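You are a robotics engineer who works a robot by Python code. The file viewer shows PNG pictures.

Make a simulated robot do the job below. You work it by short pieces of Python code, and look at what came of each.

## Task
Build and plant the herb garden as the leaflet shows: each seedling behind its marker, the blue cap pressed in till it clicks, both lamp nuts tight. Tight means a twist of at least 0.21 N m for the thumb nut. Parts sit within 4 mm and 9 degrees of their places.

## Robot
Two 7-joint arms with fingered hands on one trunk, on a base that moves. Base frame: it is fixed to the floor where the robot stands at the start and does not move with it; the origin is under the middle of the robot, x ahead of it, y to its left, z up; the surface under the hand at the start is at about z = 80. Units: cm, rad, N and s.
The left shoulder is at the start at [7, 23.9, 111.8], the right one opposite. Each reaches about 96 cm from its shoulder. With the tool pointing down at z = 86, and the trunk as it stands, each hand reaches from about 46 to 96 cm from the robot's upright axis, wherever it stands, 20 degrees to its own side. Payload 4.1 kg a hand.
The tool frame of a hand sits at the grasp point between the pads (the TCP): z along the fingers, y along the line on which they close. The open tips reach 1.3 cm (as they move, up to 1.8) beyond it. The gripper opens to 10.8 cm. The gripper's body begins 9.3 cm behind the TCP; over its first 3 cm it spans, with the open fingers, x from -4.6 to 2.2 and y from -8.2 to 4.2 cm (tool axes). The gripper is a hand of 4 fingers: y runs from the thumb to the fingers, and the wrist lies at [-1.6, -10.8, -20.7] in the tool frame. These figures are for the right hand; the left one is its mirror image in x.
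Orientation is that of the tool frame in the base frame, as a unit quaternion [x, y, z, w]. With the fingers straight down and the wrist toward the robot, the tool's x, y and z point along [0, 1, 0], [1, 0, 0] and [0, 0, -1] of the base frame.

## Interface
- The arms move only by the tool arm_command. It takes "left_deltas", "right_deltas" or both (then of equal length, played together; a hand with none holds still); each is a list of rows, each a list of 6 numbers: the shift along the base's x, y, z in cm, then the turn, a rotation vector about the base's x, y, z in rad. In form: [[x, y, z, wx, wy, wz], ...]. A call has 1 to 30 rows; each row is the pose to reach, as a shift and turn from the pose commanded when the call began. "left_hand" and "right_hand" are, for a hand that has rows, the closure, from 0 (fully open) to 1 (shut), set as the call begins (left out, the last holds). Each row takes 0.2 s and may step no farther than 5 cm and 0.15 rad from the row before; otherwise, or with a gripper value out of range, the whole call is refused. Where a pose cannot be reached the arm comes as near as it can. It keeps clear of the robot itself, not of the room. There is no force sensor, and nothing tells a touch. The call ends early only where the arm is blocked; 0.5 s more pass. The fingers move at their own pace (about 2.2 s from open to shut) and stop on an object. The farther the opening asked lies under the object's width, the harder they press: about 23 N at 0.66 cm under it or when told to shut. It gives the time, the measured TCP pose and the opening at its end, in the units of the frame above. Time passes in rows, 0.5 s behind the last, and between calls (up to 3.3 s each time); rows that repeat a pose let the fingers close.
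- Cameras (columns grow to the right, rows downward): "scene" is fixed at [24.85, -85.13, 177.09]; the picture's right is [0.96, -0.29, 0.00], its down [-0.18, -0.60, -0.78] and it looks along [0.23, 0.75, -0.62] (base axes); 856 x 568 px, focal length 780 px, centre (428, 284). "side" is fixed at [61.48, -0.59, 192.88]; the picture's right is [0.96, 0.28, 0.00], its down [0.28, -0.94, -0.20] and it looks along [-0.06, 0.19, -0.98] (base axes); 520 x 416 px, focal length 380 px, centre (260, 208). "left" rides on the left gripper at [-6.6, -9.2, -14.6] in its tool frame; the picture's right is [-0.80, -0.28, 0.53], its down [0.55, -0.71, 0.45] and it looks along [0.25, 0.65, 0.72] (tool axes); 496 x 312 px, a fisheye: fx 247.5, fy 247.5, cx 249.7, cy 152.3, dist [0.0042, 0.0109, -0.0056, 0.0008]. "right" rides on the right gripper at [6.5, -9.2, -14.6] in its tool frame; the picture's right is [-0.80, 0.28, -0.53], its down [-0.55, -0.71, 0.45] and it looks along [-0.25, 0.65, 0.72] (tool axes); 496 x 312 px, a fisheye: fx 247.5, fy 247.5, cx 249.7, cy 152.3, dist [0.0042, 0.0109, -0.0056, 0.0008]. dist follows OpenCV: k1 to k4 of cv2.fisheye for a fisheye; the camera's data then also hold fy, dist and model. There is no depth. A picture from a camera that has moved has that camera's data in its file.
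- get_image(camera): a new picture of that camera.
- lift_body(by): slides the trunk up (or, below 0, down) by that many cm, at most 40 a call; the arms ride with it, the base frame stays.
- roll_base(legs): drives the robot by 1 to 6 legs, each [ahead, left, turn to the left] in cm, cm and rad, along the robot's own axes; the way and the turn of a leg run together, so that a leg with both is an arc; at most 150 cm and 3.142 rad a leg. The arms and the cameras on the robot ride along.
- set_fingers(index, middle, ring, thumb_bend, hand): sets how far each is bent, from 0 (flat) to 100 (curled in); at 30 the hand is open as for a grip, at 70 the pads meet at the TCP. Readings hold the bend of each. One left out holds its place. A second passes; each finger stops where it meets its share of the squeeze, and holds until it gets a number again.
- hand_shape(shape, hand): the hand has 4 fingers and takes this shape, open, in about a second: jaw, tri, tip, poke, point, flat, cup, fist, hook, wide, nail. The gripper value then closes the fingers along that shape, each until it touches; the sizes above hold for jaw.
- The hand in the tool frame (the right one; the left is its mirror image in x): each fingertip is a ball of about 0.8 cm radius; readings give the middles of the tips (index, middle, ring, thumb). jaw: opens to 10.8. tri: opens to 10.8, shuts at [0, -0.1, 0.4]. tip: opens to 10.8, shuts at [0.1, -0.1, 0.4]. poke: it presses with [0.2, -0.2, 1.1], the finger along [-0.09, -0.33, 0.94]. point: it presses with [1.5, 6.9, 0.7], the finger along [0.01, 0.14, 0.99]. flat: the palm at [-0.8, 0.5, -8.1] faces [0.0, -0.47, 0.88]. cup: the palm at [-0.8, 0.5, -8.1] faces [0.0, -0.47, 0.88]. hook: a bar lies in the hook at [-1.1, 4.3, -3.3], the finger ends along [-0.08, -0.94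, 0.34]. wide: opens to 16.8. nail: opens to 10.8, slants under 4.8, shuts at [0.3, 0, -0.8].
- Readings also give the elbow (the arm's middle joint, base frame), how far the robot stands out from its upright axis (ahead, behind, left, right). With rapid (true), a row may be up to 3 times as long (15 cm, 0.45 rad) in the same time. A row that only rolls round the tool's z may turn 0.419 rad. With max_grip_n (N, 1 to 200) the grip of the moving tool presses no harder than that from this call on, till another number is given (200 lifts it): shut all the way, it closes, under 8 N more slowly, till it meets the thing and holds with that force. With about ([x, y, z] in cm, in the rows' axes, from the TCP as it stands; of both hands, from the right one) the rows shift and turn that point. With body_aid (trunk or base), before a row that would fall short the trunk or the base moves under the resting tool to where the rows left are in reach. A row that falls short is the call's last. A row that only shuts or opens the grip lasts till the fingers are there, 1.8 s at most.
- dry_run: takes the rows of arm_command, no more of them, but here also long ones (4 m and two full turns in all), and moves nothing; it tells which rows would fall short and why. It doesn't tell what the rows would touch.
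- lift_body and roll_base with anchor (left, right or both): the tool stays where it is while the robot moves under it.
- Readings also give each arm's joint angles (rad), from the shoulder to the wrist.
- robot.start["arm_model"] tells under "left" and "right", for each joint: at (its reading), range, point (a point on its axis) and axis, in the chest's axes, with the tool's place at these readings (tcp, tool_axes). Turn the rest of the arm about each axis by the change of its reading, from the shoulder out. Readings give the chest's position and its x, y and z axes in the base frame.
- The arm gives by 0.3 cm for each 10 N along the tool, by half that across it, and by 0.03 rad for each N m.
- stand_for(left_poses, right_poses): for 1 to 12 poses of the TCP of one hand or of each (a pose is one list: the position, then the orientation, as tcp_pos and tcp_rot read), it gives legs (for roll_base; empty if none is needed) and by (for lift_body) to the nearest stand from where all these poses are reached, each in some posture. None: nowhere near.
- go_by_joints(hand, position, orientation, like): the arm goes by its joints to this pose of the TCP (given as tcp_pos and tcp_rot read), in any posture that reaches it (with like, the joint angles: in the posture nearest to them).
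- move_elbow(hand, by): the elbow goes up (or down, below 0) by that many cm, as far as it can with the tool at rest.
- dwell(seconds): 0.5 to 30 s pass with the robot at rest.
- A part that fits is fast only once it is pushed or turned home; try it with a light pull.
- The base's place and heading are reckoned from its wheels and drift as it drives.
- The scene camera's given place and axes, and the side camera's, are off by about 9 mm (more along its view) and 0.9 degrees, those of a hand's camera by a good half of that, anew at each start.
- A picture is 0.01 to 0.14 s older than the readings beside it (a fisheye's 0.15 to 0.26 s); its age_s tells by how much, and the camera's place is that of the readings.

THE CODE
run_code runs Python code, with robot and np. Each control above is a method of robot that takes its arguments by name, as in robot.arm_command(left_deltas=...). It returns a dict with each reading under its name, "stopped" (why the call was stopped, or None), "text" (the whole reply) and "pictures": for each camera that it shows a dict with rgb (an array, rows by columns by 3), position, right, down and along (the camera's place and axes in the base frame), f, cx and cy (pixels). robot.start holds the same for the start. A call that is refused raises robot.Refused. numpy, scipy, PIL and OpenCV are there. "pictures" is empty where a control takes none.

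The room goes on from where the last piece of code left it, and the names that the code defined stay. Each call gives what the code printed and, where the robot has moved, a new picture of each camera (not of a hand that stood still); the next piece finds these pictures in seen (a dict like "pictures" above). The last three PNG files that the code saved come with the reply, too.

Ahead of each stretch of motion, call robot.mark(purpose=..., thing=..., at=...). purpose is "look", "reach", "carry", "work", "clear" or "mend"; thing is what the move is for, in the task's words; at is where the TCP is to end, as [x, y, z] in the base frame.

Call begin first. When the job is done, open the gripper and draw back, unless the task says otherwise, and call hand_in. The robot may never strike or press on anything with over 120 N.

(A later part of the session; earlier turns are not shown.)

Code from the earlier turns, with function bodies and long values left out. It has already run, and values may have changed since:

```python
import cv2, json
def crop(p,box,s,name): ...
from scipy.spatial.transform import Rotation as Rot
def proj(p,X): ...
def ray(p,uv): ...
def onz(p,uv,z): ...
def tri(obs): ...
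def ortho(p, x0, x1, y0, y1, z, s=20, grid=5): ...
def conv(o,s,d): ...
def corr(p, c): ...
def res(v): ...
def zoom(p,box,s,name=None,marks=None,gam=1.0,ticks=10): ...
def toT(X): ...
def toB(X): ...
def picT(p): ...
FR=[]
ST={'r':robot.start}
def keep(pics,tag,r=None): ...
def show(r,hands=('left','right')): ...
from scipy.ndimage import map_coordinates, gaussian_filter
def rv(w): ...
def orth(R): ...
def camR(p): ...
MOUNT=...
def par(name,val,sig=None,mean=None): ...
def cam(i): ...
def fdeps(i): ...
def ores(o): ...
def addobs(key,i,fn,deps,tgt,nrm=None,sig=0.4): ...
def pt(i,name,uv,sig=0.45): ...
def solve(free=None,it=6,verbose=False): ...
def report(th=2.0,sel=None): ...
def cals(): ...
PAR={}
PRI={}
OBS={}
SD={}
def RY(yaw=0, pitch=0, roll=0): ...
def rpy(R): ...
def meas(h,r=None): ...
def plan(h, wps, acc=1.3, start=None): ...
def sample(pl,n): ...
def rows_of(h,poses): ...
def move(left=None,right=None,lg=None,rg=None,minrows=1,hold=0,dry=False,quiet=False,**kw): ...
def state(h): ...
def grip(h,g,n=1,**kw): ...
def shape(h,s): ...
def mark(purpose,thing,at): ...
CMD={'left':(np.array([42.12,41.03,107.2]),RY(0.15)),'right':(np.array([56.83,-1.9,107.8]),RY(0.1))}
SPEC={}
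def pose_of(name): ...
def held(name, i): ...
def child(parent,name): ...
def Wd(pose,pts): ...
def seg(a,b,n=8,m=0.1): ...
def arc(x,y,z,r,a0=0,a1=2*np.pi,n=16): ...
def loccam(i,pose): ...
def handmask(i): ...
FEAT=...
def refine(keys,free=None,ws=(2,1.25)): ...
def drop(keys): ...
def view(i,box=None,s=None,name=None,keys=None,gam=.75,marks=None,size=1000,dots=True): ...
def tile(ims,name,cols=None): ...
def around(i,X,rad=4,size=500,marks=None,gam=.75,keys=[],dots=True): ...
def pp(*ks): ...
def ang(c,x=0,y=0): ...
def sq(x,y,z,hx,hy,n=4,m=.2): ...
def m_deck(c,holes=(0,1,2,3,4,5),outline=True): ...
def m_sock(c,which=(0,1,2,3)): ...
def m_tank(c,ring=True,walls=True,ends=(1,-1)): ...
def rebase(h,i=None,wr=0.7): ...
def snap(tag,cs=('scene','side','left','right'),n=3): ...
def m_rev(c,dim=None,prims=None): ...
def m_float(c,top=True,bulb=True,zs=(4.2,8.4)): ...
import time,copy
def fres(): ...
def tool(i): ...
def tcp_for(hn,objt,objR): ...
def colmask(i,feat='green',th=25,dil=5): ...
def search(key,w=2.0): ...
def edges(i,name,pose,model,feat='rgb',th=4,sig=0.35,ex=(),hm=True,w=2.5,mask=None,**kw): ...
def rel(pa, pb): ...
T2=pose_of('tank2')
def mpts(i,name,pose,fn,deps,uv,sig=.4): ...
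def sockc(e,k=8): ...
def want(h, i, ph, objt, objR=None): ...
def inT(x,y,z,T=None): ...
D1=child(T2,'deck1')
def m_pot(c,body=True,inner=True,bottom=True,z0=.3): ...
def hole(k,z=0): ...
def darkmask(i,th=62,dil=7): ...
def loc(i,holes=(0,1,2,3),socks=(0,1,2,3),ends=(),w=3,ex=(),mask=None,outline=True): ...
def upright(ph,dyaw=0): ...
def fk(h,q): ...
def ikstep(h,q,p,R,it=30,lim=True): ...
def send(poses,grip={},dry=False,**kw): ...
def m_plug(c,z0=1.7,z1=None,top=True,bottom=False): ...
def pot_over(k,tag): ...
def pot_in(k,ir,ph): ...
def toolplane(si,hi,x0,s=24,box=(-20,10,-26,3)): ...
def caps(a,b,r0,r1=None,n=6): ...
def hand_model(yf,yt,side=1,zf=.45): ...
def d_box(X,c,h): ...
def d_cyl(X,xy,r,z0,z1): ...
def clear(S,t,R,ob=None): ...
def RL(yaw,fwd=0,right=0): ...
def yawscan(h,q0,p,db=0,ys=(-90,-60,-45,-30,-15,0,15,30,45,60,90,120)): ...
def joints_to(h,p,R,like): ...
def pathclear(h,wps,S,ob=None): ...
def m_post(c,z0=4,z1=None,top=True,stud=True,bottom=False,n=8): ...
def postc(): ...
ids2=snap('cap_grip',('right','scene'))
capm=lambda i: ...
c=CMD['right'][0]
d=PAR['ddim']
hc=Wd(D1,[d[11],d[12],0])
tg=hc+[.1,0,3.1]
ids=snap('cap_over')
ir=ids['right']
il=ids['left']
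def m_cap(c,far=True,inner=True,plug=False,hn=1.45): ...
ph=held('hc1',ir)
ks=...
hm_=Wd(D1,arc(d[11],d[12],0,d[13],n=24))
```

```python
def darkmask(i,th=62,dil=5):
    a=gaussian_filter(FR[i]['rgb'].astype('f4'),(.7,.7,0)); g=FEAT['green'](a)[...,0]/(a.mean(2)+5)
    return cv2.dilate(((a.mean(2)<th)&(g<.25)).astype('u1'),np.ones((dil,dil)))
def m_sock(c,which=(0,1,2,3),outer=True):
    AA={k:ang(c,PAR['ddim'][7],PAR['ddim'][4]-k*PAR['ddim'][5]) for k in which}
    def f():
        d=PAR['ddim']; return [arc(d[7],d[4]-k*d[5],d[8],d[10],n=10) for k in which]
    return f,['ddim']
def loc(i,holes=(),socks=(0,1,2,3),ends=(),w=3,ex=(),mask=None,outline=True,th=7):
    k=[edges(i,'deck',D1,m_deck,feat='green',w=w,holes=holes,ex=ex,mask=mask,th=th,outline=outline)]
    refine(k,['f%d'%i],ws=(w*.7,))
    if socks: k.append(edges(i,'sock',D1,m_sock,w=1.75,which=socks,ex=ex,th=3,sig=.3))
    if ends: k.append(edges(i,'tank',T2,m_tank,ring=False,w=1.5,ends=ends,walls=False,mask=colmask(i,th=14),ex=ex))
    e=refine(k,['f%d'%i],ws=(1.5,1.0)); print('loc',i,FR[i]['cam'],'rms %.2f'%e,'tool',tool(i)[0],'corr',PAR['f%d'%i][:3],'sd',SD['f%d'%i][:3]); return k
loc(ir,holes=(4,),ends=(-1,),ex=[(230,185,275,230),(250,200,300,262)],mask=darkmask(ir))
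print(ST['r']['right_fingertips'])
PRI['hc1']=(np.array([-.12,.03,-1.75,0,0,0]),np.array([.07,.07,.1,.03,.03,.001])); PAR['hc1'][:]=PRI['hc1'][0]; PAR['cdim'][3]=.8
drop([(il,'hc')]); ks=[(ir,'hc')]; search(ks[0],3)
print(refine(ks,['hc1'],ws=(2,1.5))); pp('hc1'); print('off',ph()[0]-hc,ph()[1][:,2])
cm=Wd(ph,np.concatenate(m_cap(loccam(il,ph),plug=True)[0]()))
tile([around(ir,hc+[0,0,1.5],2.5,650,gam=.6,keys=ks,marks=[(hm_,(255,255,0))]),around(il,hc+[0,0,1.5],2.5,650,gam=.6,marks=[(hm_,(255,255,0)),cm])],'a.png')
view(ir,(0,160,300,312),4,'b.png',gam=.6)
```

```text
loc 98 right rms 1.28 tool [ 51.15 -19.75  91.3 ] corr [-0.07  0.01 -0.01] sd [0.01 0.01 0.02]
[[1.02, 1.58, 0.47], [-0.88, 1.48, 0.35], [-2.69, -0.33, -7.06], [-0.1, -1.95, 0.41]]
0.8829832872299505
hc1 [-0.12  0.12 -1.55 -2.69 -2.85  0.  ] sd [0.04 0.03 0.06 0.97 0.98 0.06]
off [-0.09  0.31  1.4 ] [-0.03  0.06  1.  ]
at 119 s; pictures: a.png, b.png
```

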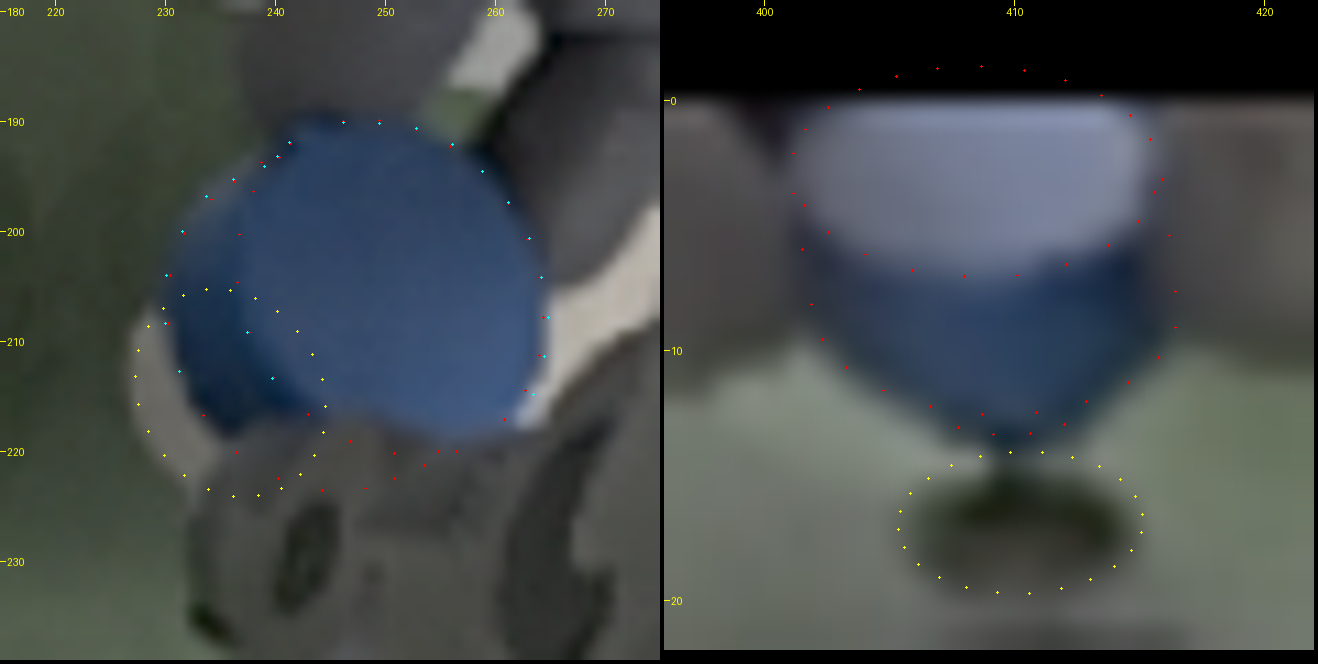

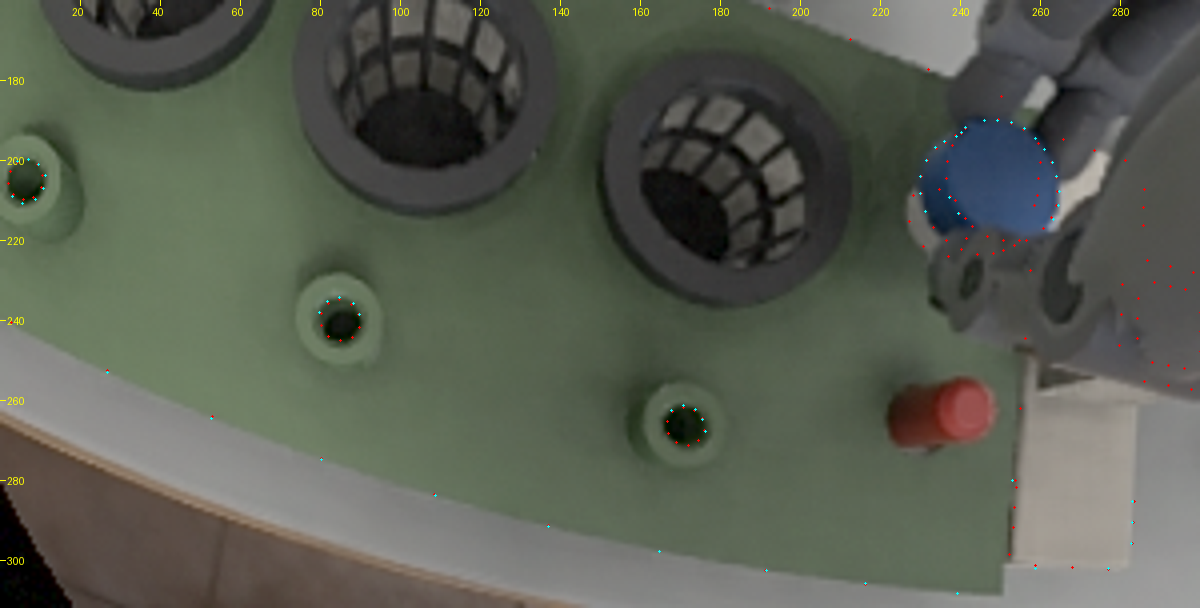

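```python
ks=[(ir,'deck'),(ir,'sock'),(ir,'tank')]
for k in ks: print(k,search(k,3))
print(refine(ks,['f98'],ws=(3,2.5,2))); pp('f98'); print(tool(98)[0]); report(0.1,lambda k:k[0]==98)
allk=[k for k in SPEC if k[1] in('deck','sock','tank') and k[0]>=57]
fr=['deck1','tank2','ddim','cal_right','cal_left']+sorted({'f%d'%k[0] for k in OBS if isinstance(k[0],int) and k[0]>=57 and FR[k[0]]['cam'] in MOUNT})
t0=time.time(); print(refine(allk,fr,ws=(2,1.5)),time.time()-t0); pp('deck1','tank2','ddim','f98'); cals(); report(1.3,lambda k:k[0]>=57 and k[1] in('deck','sock','tank'))
view(ir,(0,160,300,312),4,'b.png',gam=.6)
```

```text
(98, 'deck') 17
(98, 'sock') 19
(98, 'tank') 5
1.230776597034151
f98 [-0.08  0.01  0.02 -0.11  0.09 -0.02] sd [0.01 0.01 0.02 0.08 0.1  0.05]
[ 51.15 -19.75  91.33]
(98, 'deck') rms px 0.27 17
(98, 'sock') rms px 0.54 19
(98, 'hc') rms px 0.31 22
(98, 'tank') rms px 0.37 5
0.9540107530904369 24.042455911636353
deck1 [-0.02 -0.03  7.2  -0.06  0.67 -0.32] sd [0.01 0.01 0.01 0.04 0.08 0.02]
tank2 [49.16 -8.28 81.12 -0.15 -0.03 -0.54] sd [0.   0.   0.01 0.02 0.03 0.01]
ddim [  5.6   13.85   0.47   1.38  10.78   5.8    2.13  -3.44   1.36   0.7    0.33   2.19 -11.6    0.85  -2.22 -11.62   0.74] sd [0.   0.   0.01 0.   0.01 0.   0.   0.   0.01 0.3  0.   0.01 0.01 0.01 0.01 0.01 0.01]
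f98 [-0.08 -0.01  0.02 -0.06  0.04  0.01] sd [0.01 0.01 0.02 0.08 0.1  0.05]
scene [-0.71  0.38 -0.74  0.55 -0.1  -0.37] sd [0.2  0.15 0.22 0.06 0.07 0.06]
side [-0.39  0.41 -0.34  0.31  0.38 -0.2 ] sd [0.23 0.22 0.17 0.11 0.12 0.08]
left [ 0.07  0.32 -0.28  0.43  0.21 -0.12] sd [0.   0.   0.   0.01 0.01 0.01]
right [-0.2  -0.18 -0.4   0.27 -0.18 -0.13] sd [0.   0.01 0.   0.01 0.01 0.01]
(59, 'deck') rms px 0.52 49
(72, 'deck') rms px 0.50 72
(98, 'sock') rms px 0.43 19
at 119 s; pictures: b.png
```

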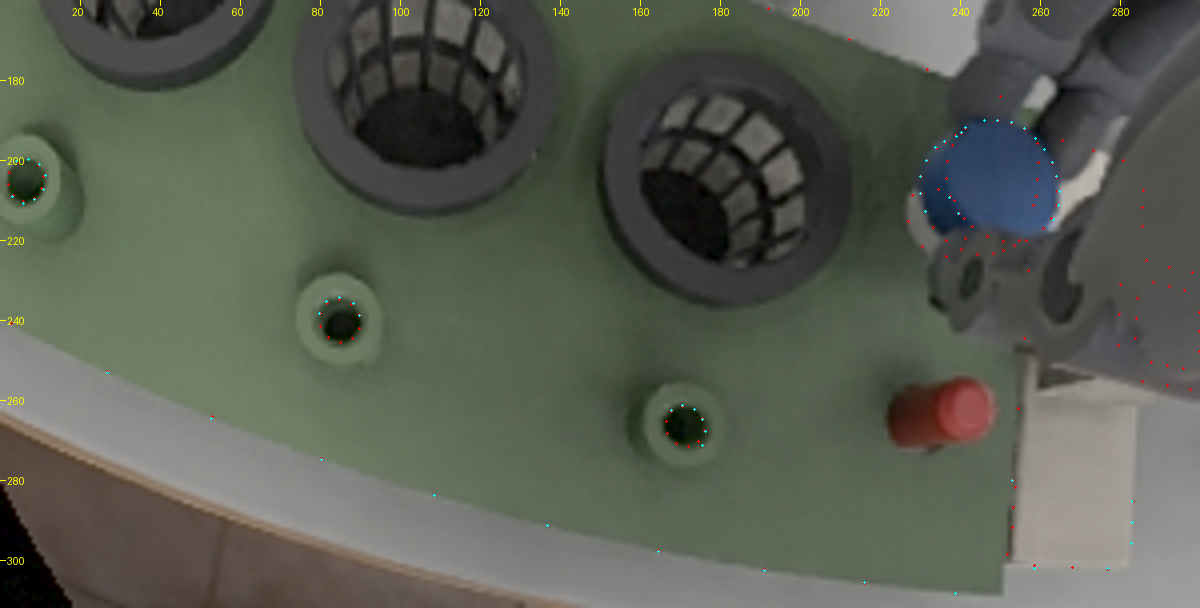

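```python
d=PAR['ddim']; hc=Wd(D1,[d[11],d[12],0]); hm_=Wd(D1,arc(d[11],d[12],0,d[13],n=24))
def part(ph,fr):
    R=ph()[1]; return rv(fr*Rot.from_matrix(upright(ph)@R.T).as_rotvec())@R
p,R=want('right',ir,ph,hc+[0,.03,.4],part(ph,.7))
move(right=[(p+[0,0,.5],R,.5,.3),(p,R,.4)])
ids=snap('cap_near',('left','right')); ir,il=ids['right'],ids['left']
loc(ir,holes=(),ends=(-1,),ex=[(230,185,275,230),(250,200,300,262)],mask=darkmask(ir)); loc(il,holes=(),ends=(1,),mask=darkmask(il),ex=[(380,0,435,20)])
par('hc2',PAR['hc1'],[.07,.07,.1,.03,.03,.001]); ph=held('hc2',ir)
ks=[edges(ir,'hc',ph,m_cap,feat='blue',w=3,th=4,hm=False,ex=[(230,215,270,240)])]
print(refine(ks,['hc2'],ws=(2,1.5))); pp('hc2'); print('off',ph()[0]-hc,ph()[1][:,2])
cm=Wd(ph,np.concatenate(m_cap(loccam(il,ph),plug=True)[0]()))
tile([around(ir,hc+[0,0,1],2.5,650,gam=.6,keys=ks,marks=[(hm_,(255,255,0))]),around(il,hc+[0,0,1],2.5,650,gam=.6,marks=[(hm_,(255,255,0)),cm])],'a.png')
```

```text
5 rows
right at [ 51.38 -20.19  90.32] rpy [  1.72   2.22 -15.21] err [-0.01  0.06 -0.08] [-0.17  0.32 -0.23] open 1.89 bend [64.0, 65.0, 100.0, 62.0] t 120.2
cap_near {'left': 99, 'right': 100}
loc 100 right rms 0.76 tool [ 51.25 -20.18  90.45] corr [-0.05  0.01  0.23] sd [0.01 0.01 0.02]
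loc 99 left rms 0.89 tool [57.82 16.08 98.92] corr [ 0.1  -0.01  0.03] sd [0.02 0.02 0.05]
1.2054988691542272
hc2 [-0.16  0.16 -1.47 -1.32 -3.09  0.  ] sd [0.04 0.03 0.05 0.82 0.96 0.06]
off [-0.06 -0.    0.66] [-0.02 -0.01  1.  ]
at 120 s; pictures: scene, right, side, a.png
```

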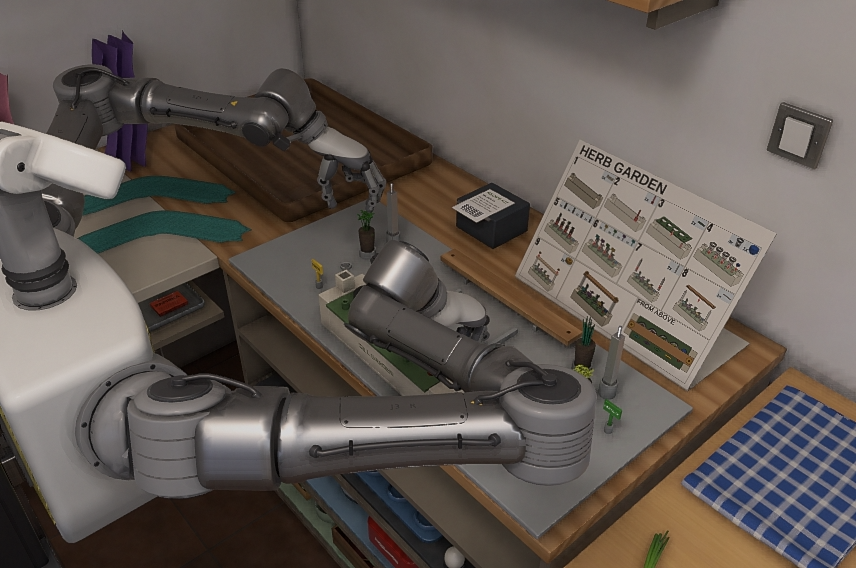

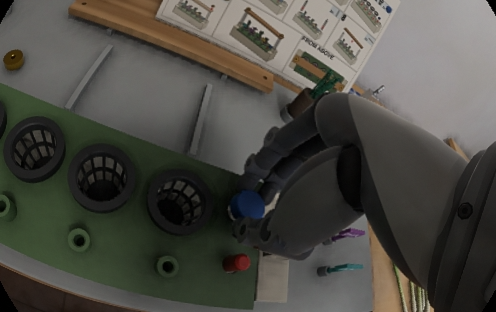

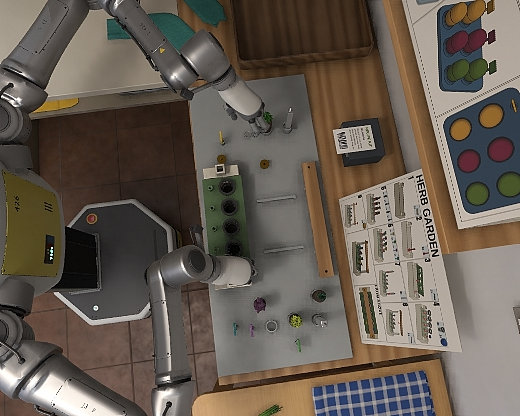

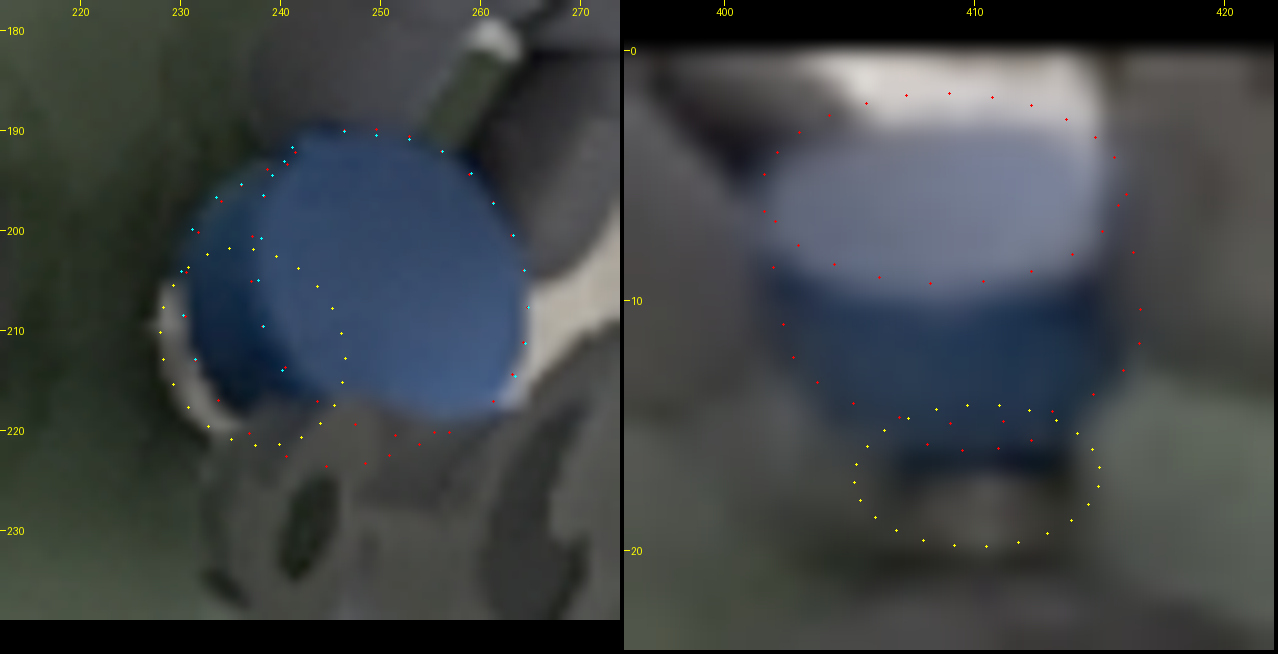

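```python
c,R=CMD['right']
mark('work','blue cap',c+[0,0,-.9])
move(right=[(c+[0,.05,-.9],R,.3)])
ids=snap('cap_in',('left','right')); ir,il=ids['right'],ids['left']
loc(ir,holes=(),ends=(-1,),ex=[(230,185,275,230),(250,200,300,262)],mask=darkmask(ir)); loc(il,holes=(),ends=(1,),mask=darkmask(il),ex=[(380,0,435,20)])
par('cap1',[d[11],d[12],-.2,0,0,0],[.3,.3,.5,.05,.05,.001]); ph=child(D1,'cap1')
def capfit(ir,il,ph,nm,ex=[(230,215,270,240)],show=True):
    ks=[edges(ir,'hc',ph,m_cap,feat='blue',w=3,th=4,hm=False,ex=ex),edges(il,'hc',ph,m_cap,feat='blue',w=2,th=3,hm=False,inner=False,sig=.35)]
    print(refine(ks,[nm],ws=(2,1.5))); t,R=rel(ph,D1); print('cap: off',t[:2]-d[11:13],'top over deck %.2f'%(t[2]+PAR['cdim'][0]),'tilt',R[:2])
    if show: tile([around(q,hc+[0,0,.7],2.5,600,gam=.6,keys=ks,marks=[(hm_,(255,255,0))]) for q in (ir,il)],'a.png')
    return ks
ks=capfit(ir,il,ph,'cap1'); print(ST['r']['right_fingertips'])
```

```text
4 rows
right at [ 51.35 -19.97  89.71] rpy [  1.77   1.81 -15.05] err [-0.05  0.23  0.21] [-0.22 -0.09 -0.08] open 1.91 bend [64.0, 65.0, 100.0, 62.0] t 121.5
cap_in {'left': 101, 'right': 102}
loc 102 right rms 0.81 tool [ 51.32 -20.05  89.69] corr [-0.08 -0.11 -0.  ] sd [0.01 0.01 0.02]
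loc 101 left rms 1.01 tool [57.79 16.06 98.94] corr [ 0.1  -0.03  0.05] sd [0.02 0.02 0.05]
1.4296638886557067
cap: off [0.08 0.01] top over deck 1.30 tilt [-0.36  0.14]
[[0.93, 1.51, 0.46], [-1.02, 1.52, 0.48], [-2.69, -0.33, -7.06], [-0.1, -1.95, 0.41]]
at 122 s; pictures: scene, right, side, a.png
```

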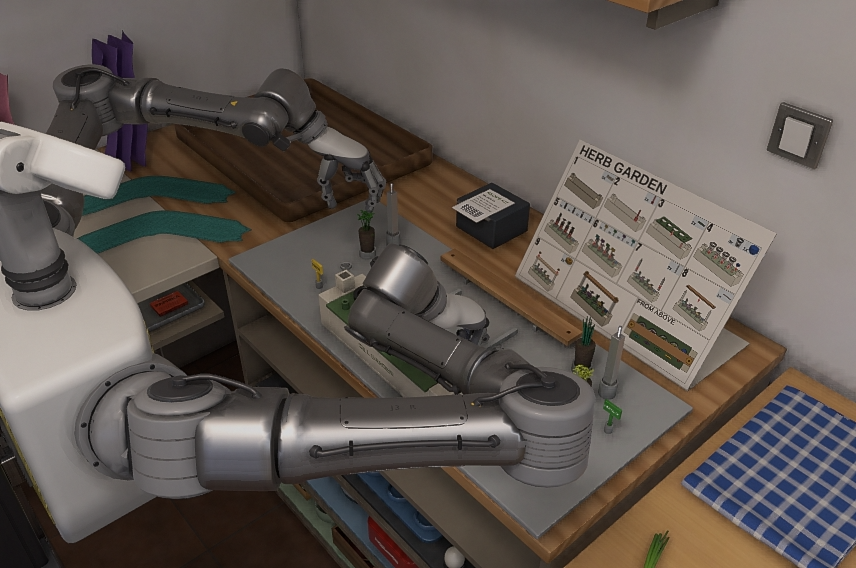

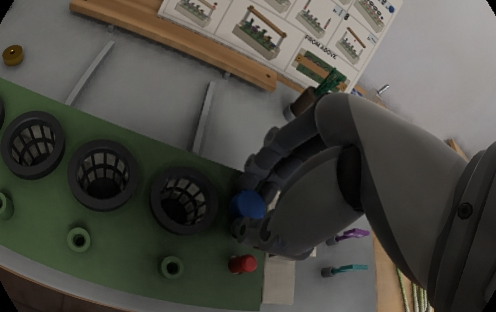

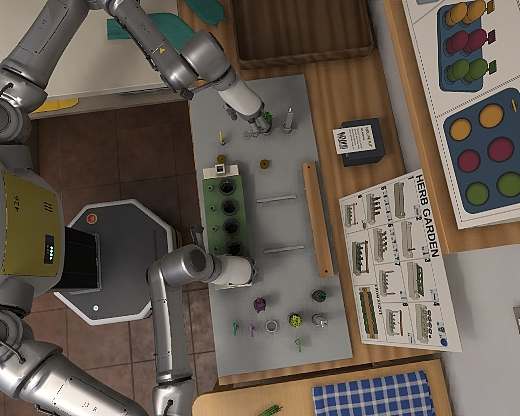

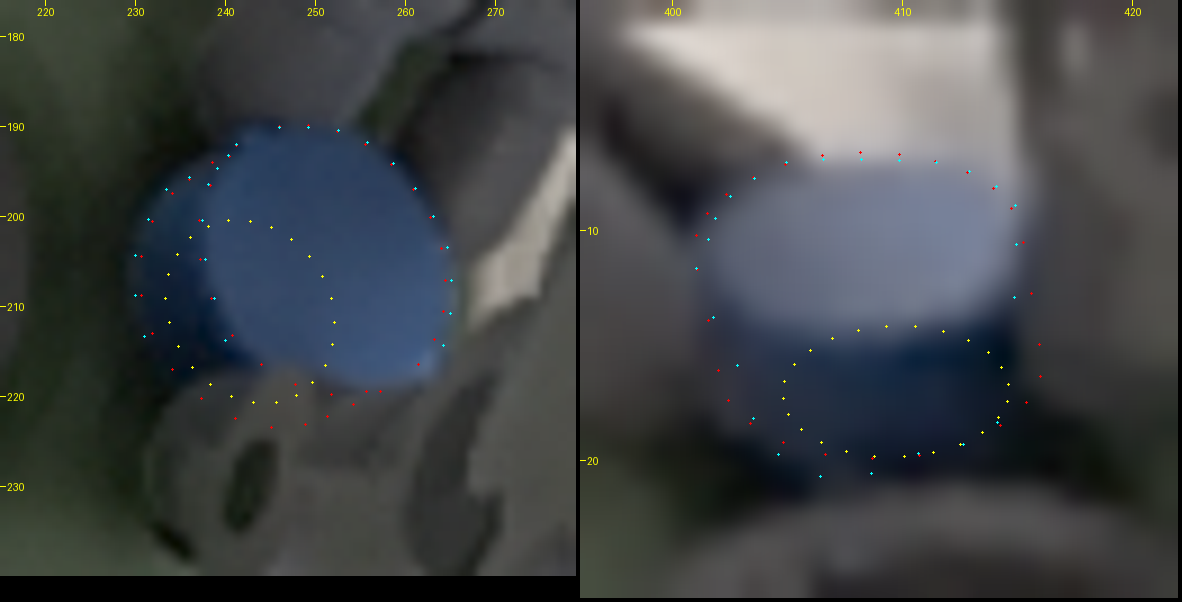

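```python
t,_=tool(ir); c,R=CMD['right']
grip('right',.73)
Rp=RY(-15); top=hc+[0.02,-.03,1.3+1.3]
CMD['right']=(t.copy(),R)
move(right=[(top+[0,0,.7],Rp,1)],quiet=True)
grip('right',1,max_grip_n=200)
ids=snap('cap_free',('left','right')); ir,il=ids['right'],ids['left']
loc(ir,holes=(),ends=(-1,),ex=[(220,185,275,235),(250,200,300,262)],mask=darkmask(ir)); loc(il,holes=(),ends=(1,),mask=darkmask(il),ex=[(380,0,435,20)])
par('cap2',PAR['cap1'],[.3,.3,.5,.05,.05,.001]); ks=capfit(ir,il,child(D1,'cap2'),'cap2',ex=[(233,150,300,240)])
```

```text
right at [ 51.33 -20.07  89.69] rpy [  1.93   1.8  -15.05] err [-0.06  0.13  0.19] [-0.07 -0.14 -0.08] open 3.1 bend [61.0, 61.0, 100.0, 57.0] t 123.0
  tips [[0.9, 1.99, 0.41], [-0.99, 1.96, 0.32], [-2.69, -0.33, -7.06], [-0.05, -2.33, 0.2]]
right at [ 51.11 -20.    91.34] rpy [  0.11   0.4  -15.24] err [-0.08 -0.05 -0.3 ] [ 0.21  0.35 -0.24] open 0.0 bend [70.0, 71.0, 95.0, 70.0] t 125.6
  tips [[0.94, 0.48, 0.39], [-1.05, 0.43, 0.41], [-2.72, -0.67, -6.03], [0.09, -0.68, 0.29]]
cap_free {'left': 103, 'right': 104}
loc 104 right rms 1.00 tool [ 51.08 -19.95  91.31] corr [ 0.02  0.09 -0.03] sd [0.01 0.01 0.02]
loc 103 left rms 0.97 tool [57.83 16.07 98.95] corr [ 0.18 -0.04 -0.04] sd [0.02 0.02 0.05]
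1.508683545665557
cap: off [0.01 0.2 ] top over deck 1.17 tilt [ 8.44 -0.51]
at 126 s; pictures: scene, right, side, a.png
```

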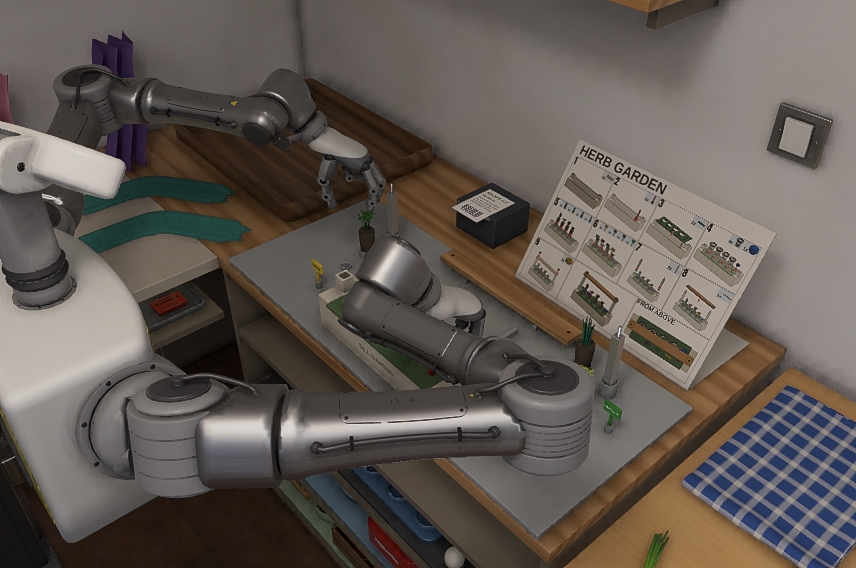

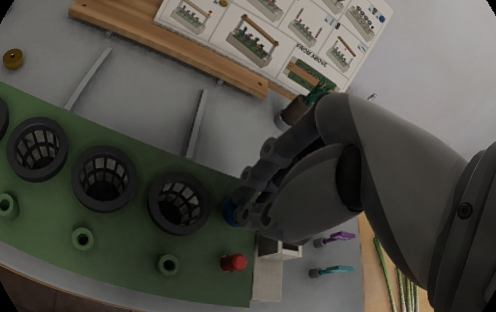

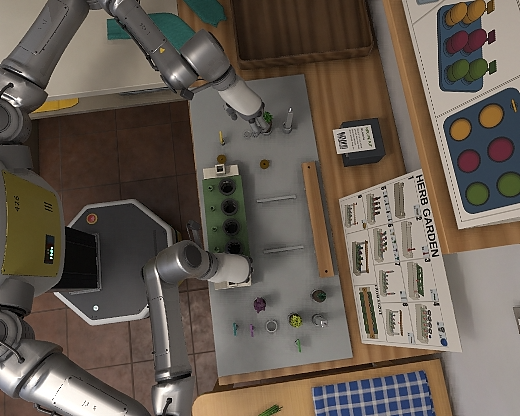

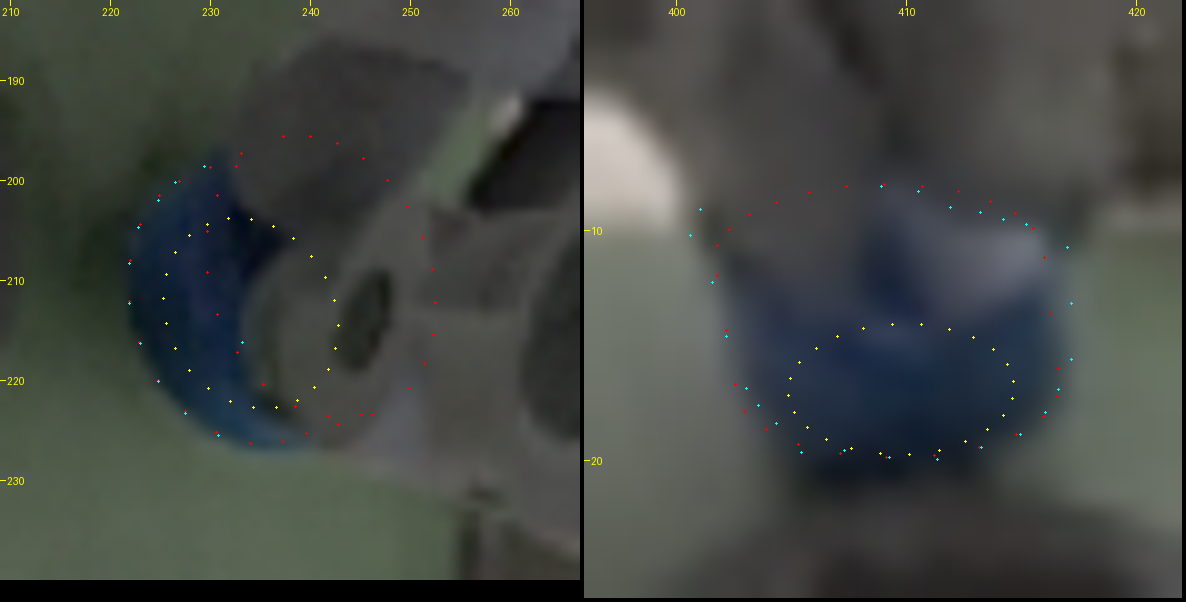

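```python
CMD['right']=(tool(ir)[0].copy(),CMD['right'][1]); c,R=CMD['right']
mark('work','blue cap',c+[.15,0,-1])
move(right=[(c+[.15,0,-.3],R,.3,.1),(c+[.15,0,-1.5],R,.25)],hold=2)
print(ST['r']['right_fingertips'])
ids=snap('cap_press',('left','right')); ir,il=ids['right'],ids['left']
loc(ir,holes=(),ends=(-1,),ex=[(220,185,275,235),(250,200,300,262)],mask=darkmask(ir))
tile([around(q,hc+[0,0,.7],2.8,500,gam=.6,marks=[(hm_,(255,255,0))]) for q in (ir,il,103)],'a.png')
```

```text
6 rows
right at [ 51.34 -19.99  90.65] rpy [  0.31  -0.19 -15.24] err [ 0.11 -0.04  0.84] [ 0.25 -0.26 -0.24] open 0.0 bend [66.0, 75.0, 100.0, 74.0] t 127.7
[[0.78, 1.0, 0.65], [-1.1, -0.97, -0.32], [-2.74, -0.55, -7.06], [0.26, 0.38, 0.01]]
cap_press {'left': 105, 'right': 106}
loc 106 right rms 0.89 tool [ 51.4  -19.83  90.63] corr [-0.02  0.1  -0.01] sd [0.01 0.01 0.02]
at 128 s; pictures: scene, right, side, a.png
```

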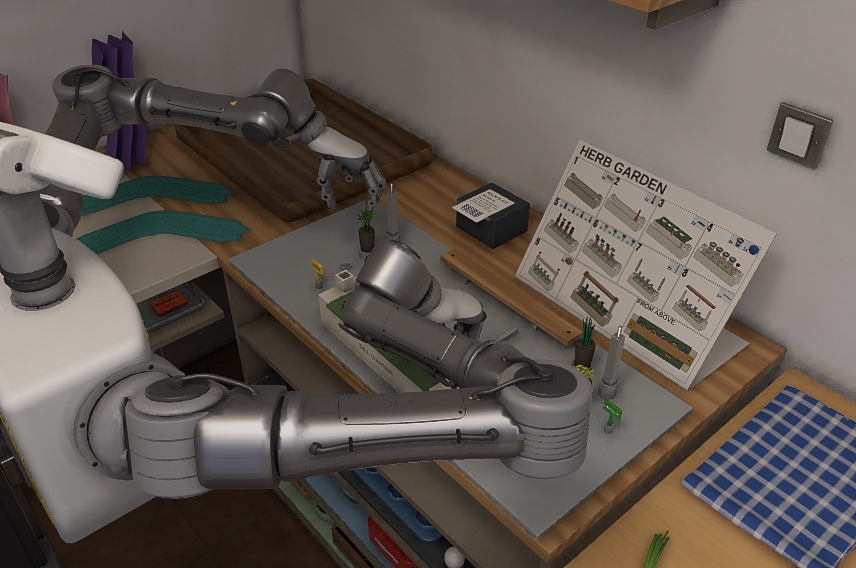

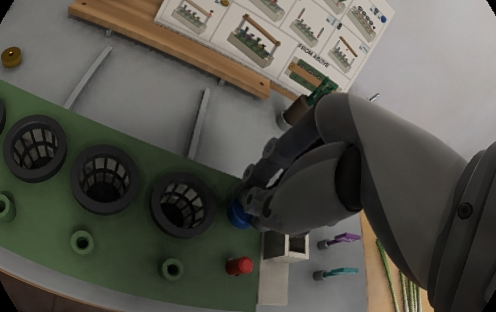

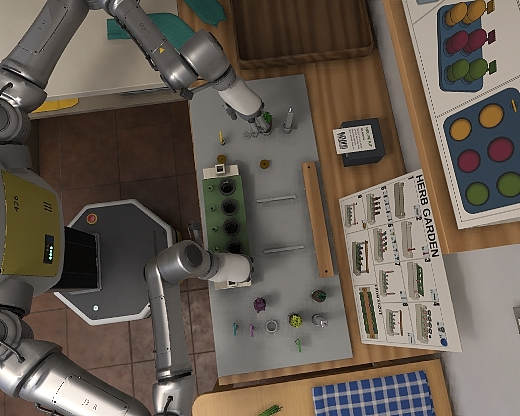

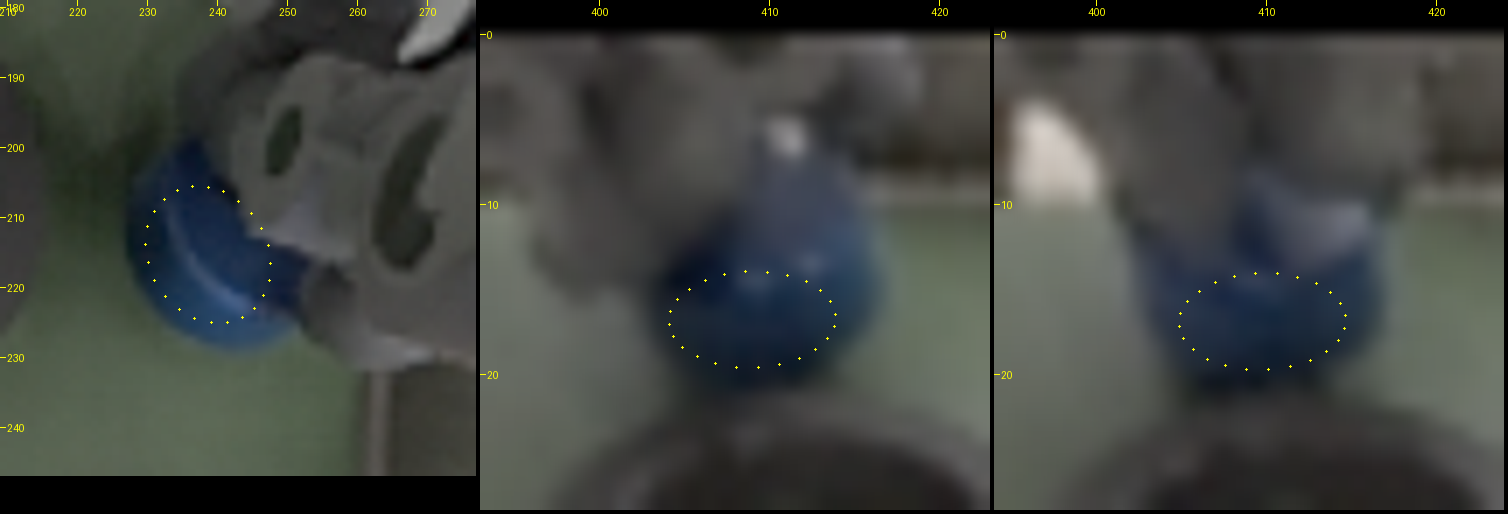

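```python
c,R=CMD['right']
move(right=[(c+[0,0,1.9],R,.8)],quiet=True)
grip('right',.70)
ids=snap('cap_after',('left','right'),n=5); ir,il=ids['right'],ids['left']
loc(ir,holes=(),ends=(-1,),ex=[(220,185,275,235),(250,200,300,262)],mask=darkmask(ir)); loc(il,holes=(),ends=(1,),mask=darkmask(il),ex=[(380,0,435,20)])
par('cap3',[d[11],d[12],-.4,0,0,0],[.3,.3,.5,.02,.02,.001]); ks=capfit(ir,il,child(D1,'cap3'),'cap3',ex=[(228,220,300,260)]); pp('cap3','cdim')
```

```text
right at [ 51.28 -19.87  91.88] rpy [ -0.3    0.35 -15.24] err [0.06 0.08 0.17] [-0.2   0.41 -0.24] open 3.16 bend [58.0, 58.0, 95.0, 59.0] t 129.9
  tips [[0.99, 2.43, 0.45], [-0.9, 2.38, 0.42], [-2.78, -0.79, -6.04], [-0.29, -2.49, 0.31]]
cap_after {'left': 107, 'right': 108}
loc 108 right rms 0.92 tool [ 51.28 -19.9   91.78] corr [-0.04 -0.02 -0.03] sd [0.01 0.01 0.02]
loc 107 left rms 0.65 tool [57.82 16.08 98.94] corr [0.16 0.   0.01] sd [0.02 0.02 0.05]
1.2189280029780427
cap: off [-0.05  0.02] top over deck 1.35 tilt [-0.87  0.07]
cap3 [  2.15 -11.57  -0.24  -0.87   0.07   0.  ] sd [0.02 0.03 0.03 0.69 0.91 0.06]
cdim [1.59 1.21 1.05 0.8 ] sd [0.02 0.01 0.03 0.08]
at 130 s; pictures: scene, right, side, a.png
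```

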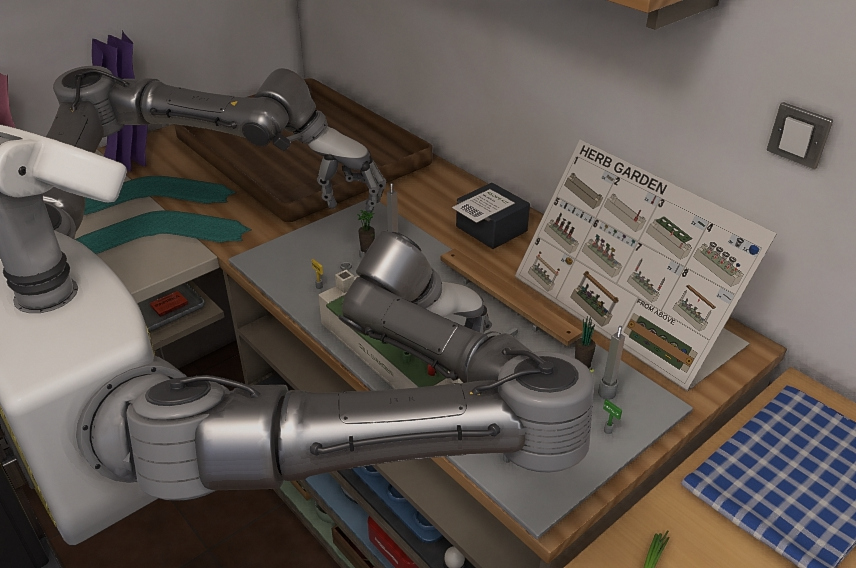

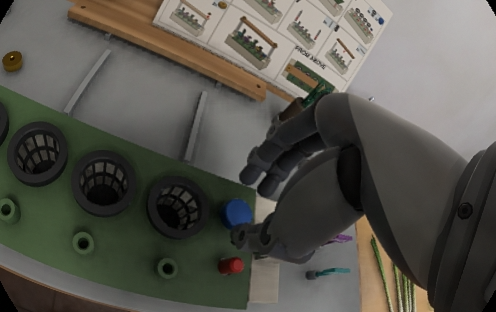

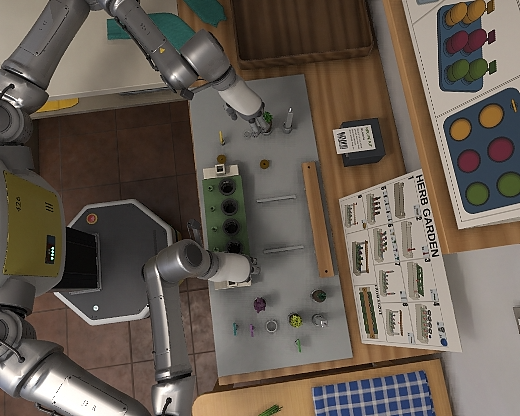

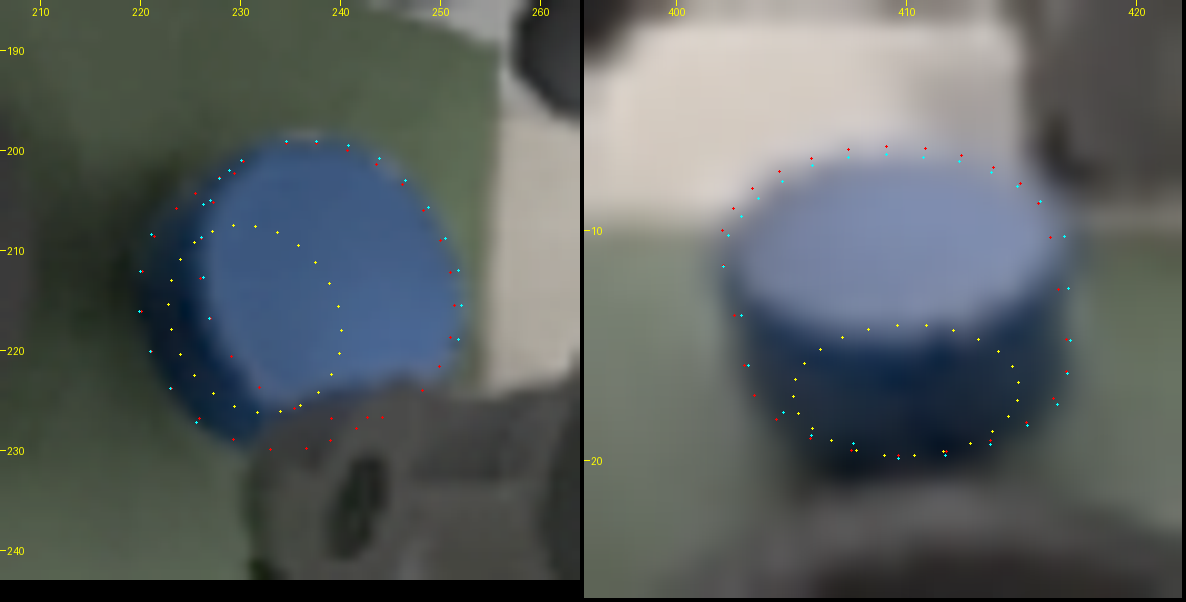

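```python
CMD['right']=(tool(ir)[0].copy(),CMD['right'][1]); c,R=CMD['right']
mark('work','blue cap',hc+[0,0,2.2])
move(right=[(c+[0,0,1],R,1)],quiet=True)
shape('right','poke')
tipo=R@np.array([.2,-.2,1.1]); touch=hc+[0,0,1.33]-tipo; print(touch)
move(right=[(touch+[0,0,.5],R,1)])
ids=snap('poke_over',('left','right')); ir,il=ids['right'],ids['left']
loc(ir,holes=(),ends=(-1,),ex=[(220,185,275,235),(250,200,300,262)],mask=darkmask(ir))
t,Rr=tool(ir); print('tip',t+Rr@np.array([.2,-.2,1.1])-hc)
tile([around(q,hc+[0,0,1.7],4,550,gam=.6,marks=[(hm_,(255,255,0)),(t+Rr@np.array([.2,-.2,1.1]),(255,0,0))]) for q in (ir,il)],'a.png')
```

```text
right poke 0.03 [68.0, 90.0, 93.0, 100.0] [[0.21, 0.56, 0.49], [-1.01, -0.37, -4.54], [-2.77, -0.61, -5.68], [0.69, 0.05, -4.27]]
[ 51.3  -20.16  90.77]
3 rows
right at [ 51.34 -20.36  91.22] rpy [ -0.31   0.19 -15.24] err [ 0.03 -0.2  -0.05] [-0.25  0.26 -0.24] open 0.03 bend [71.0, 93.0, 95.0, 100.0] t 133.4
poke_over {'left': 109, 'right': 110}
loc 110 right rms 1.09 tool [ 51.35 -20.31  91.25] corr [0.01 0.02 0.05] sd [0.01 0.01 0.02]
tip [ 0.04 -0.15  1.81]
at 133 s; pictures: scene, right, side, a.png
```

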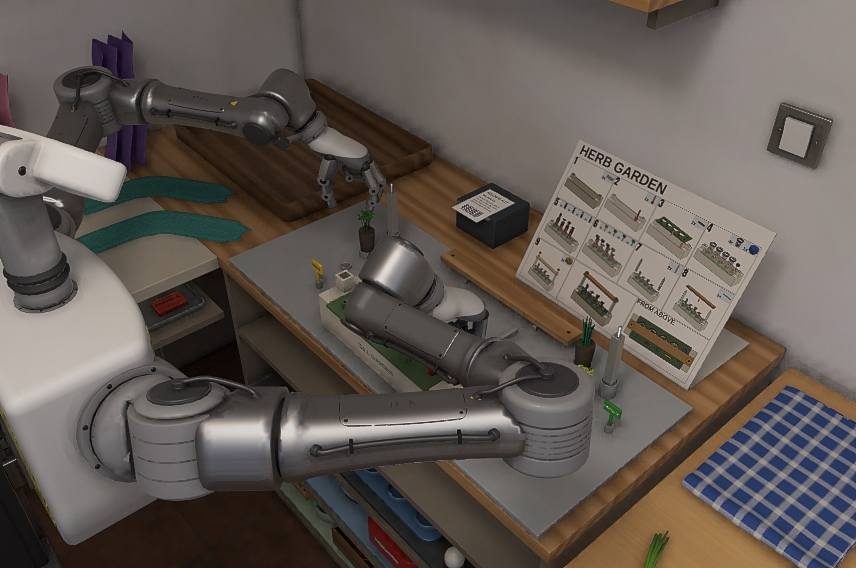

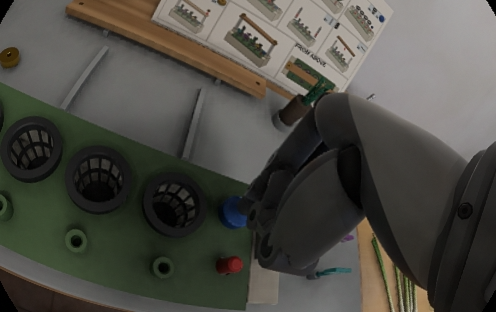

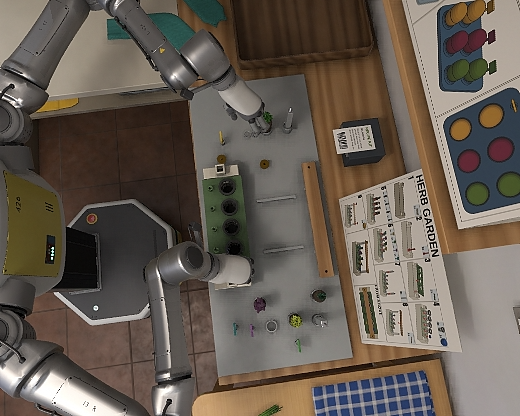

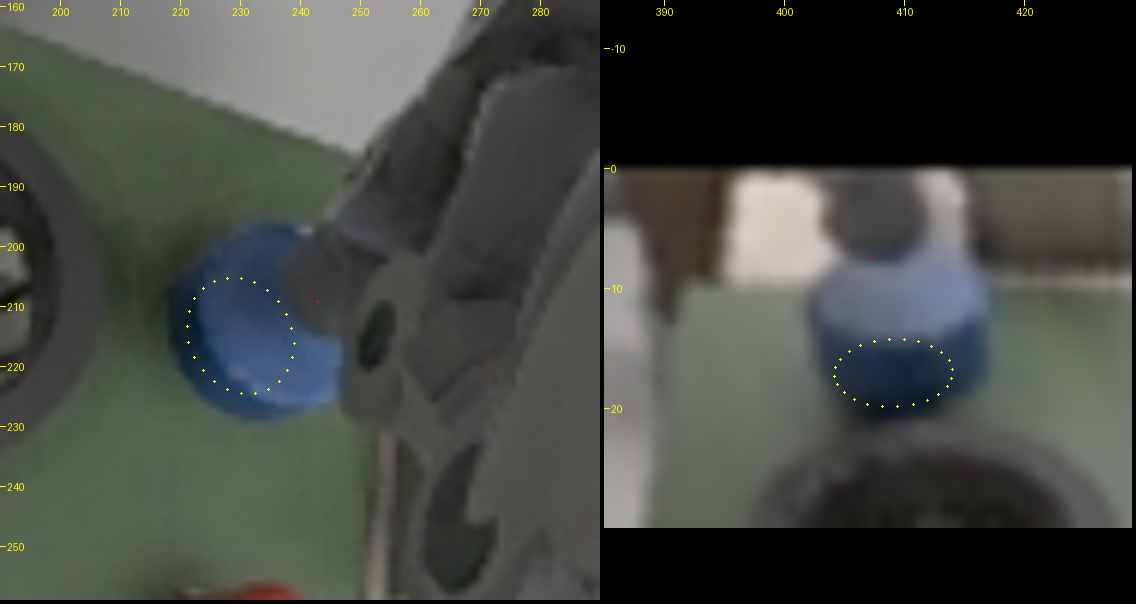

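```python
CMD['right']=(tool(ir)[0].copy(),CMD['right'][1]); c,R=CMD['right']
move(right=[(c+[-.3,.15,-.25],R,.3,.1),(c+[-.3,.15,-2.0],R,.3)],hold=2)
print(ST['r']['right_fingertips'])
ids=snap('poke_press',('left','right')); ir,il=ids['right'],ids['left']
loc(ir,holes=(),ends=(-1,),ex=[(220,185,275,235),(250,200,300,262)],mask=darkmask(ir))
loc(il,holes=(),ends=(1,),mask=darkmask(il),ex=[(380,0,435,20)])
tile([around(q,hc+[0,0,1.],3,450,gam=.6,marks=[(hm_,(255,255,0))]) for q in (ir,il,107)],'a.png')
```

```text
8 rows
right at [ 51.19 -20.11  90.69] rpy [  0.36  -0.6  -15.4 ] err [0.14 0.05 1.44] [ 0.19 -0.67 -0.4 ] open 0.03 bend [71.0, 93.0, 95.0, 100.0] t 135.7
[[0.25, -0.19, 0.14], [-1.02, -0.48, -5.07], [-2.72, -0.84, -6.03], [0.58, -0.34, -4.4]]
poke_press {'left': 111, 'right': 112}
loc 112 right rms 0.82 tool [ 51.21 -20.14  90.61] corr [ 0.   -0.07 -0.04] sd [0.01 0.01 0.02]
loc 111 left rms 0.73 tool [57.7  16.02 98.97] corr [ 0.06 -0.16 -0.06] sd [0.02 0.02 0.05]
at 136 s; pictures: scene, right, side, a.png
```

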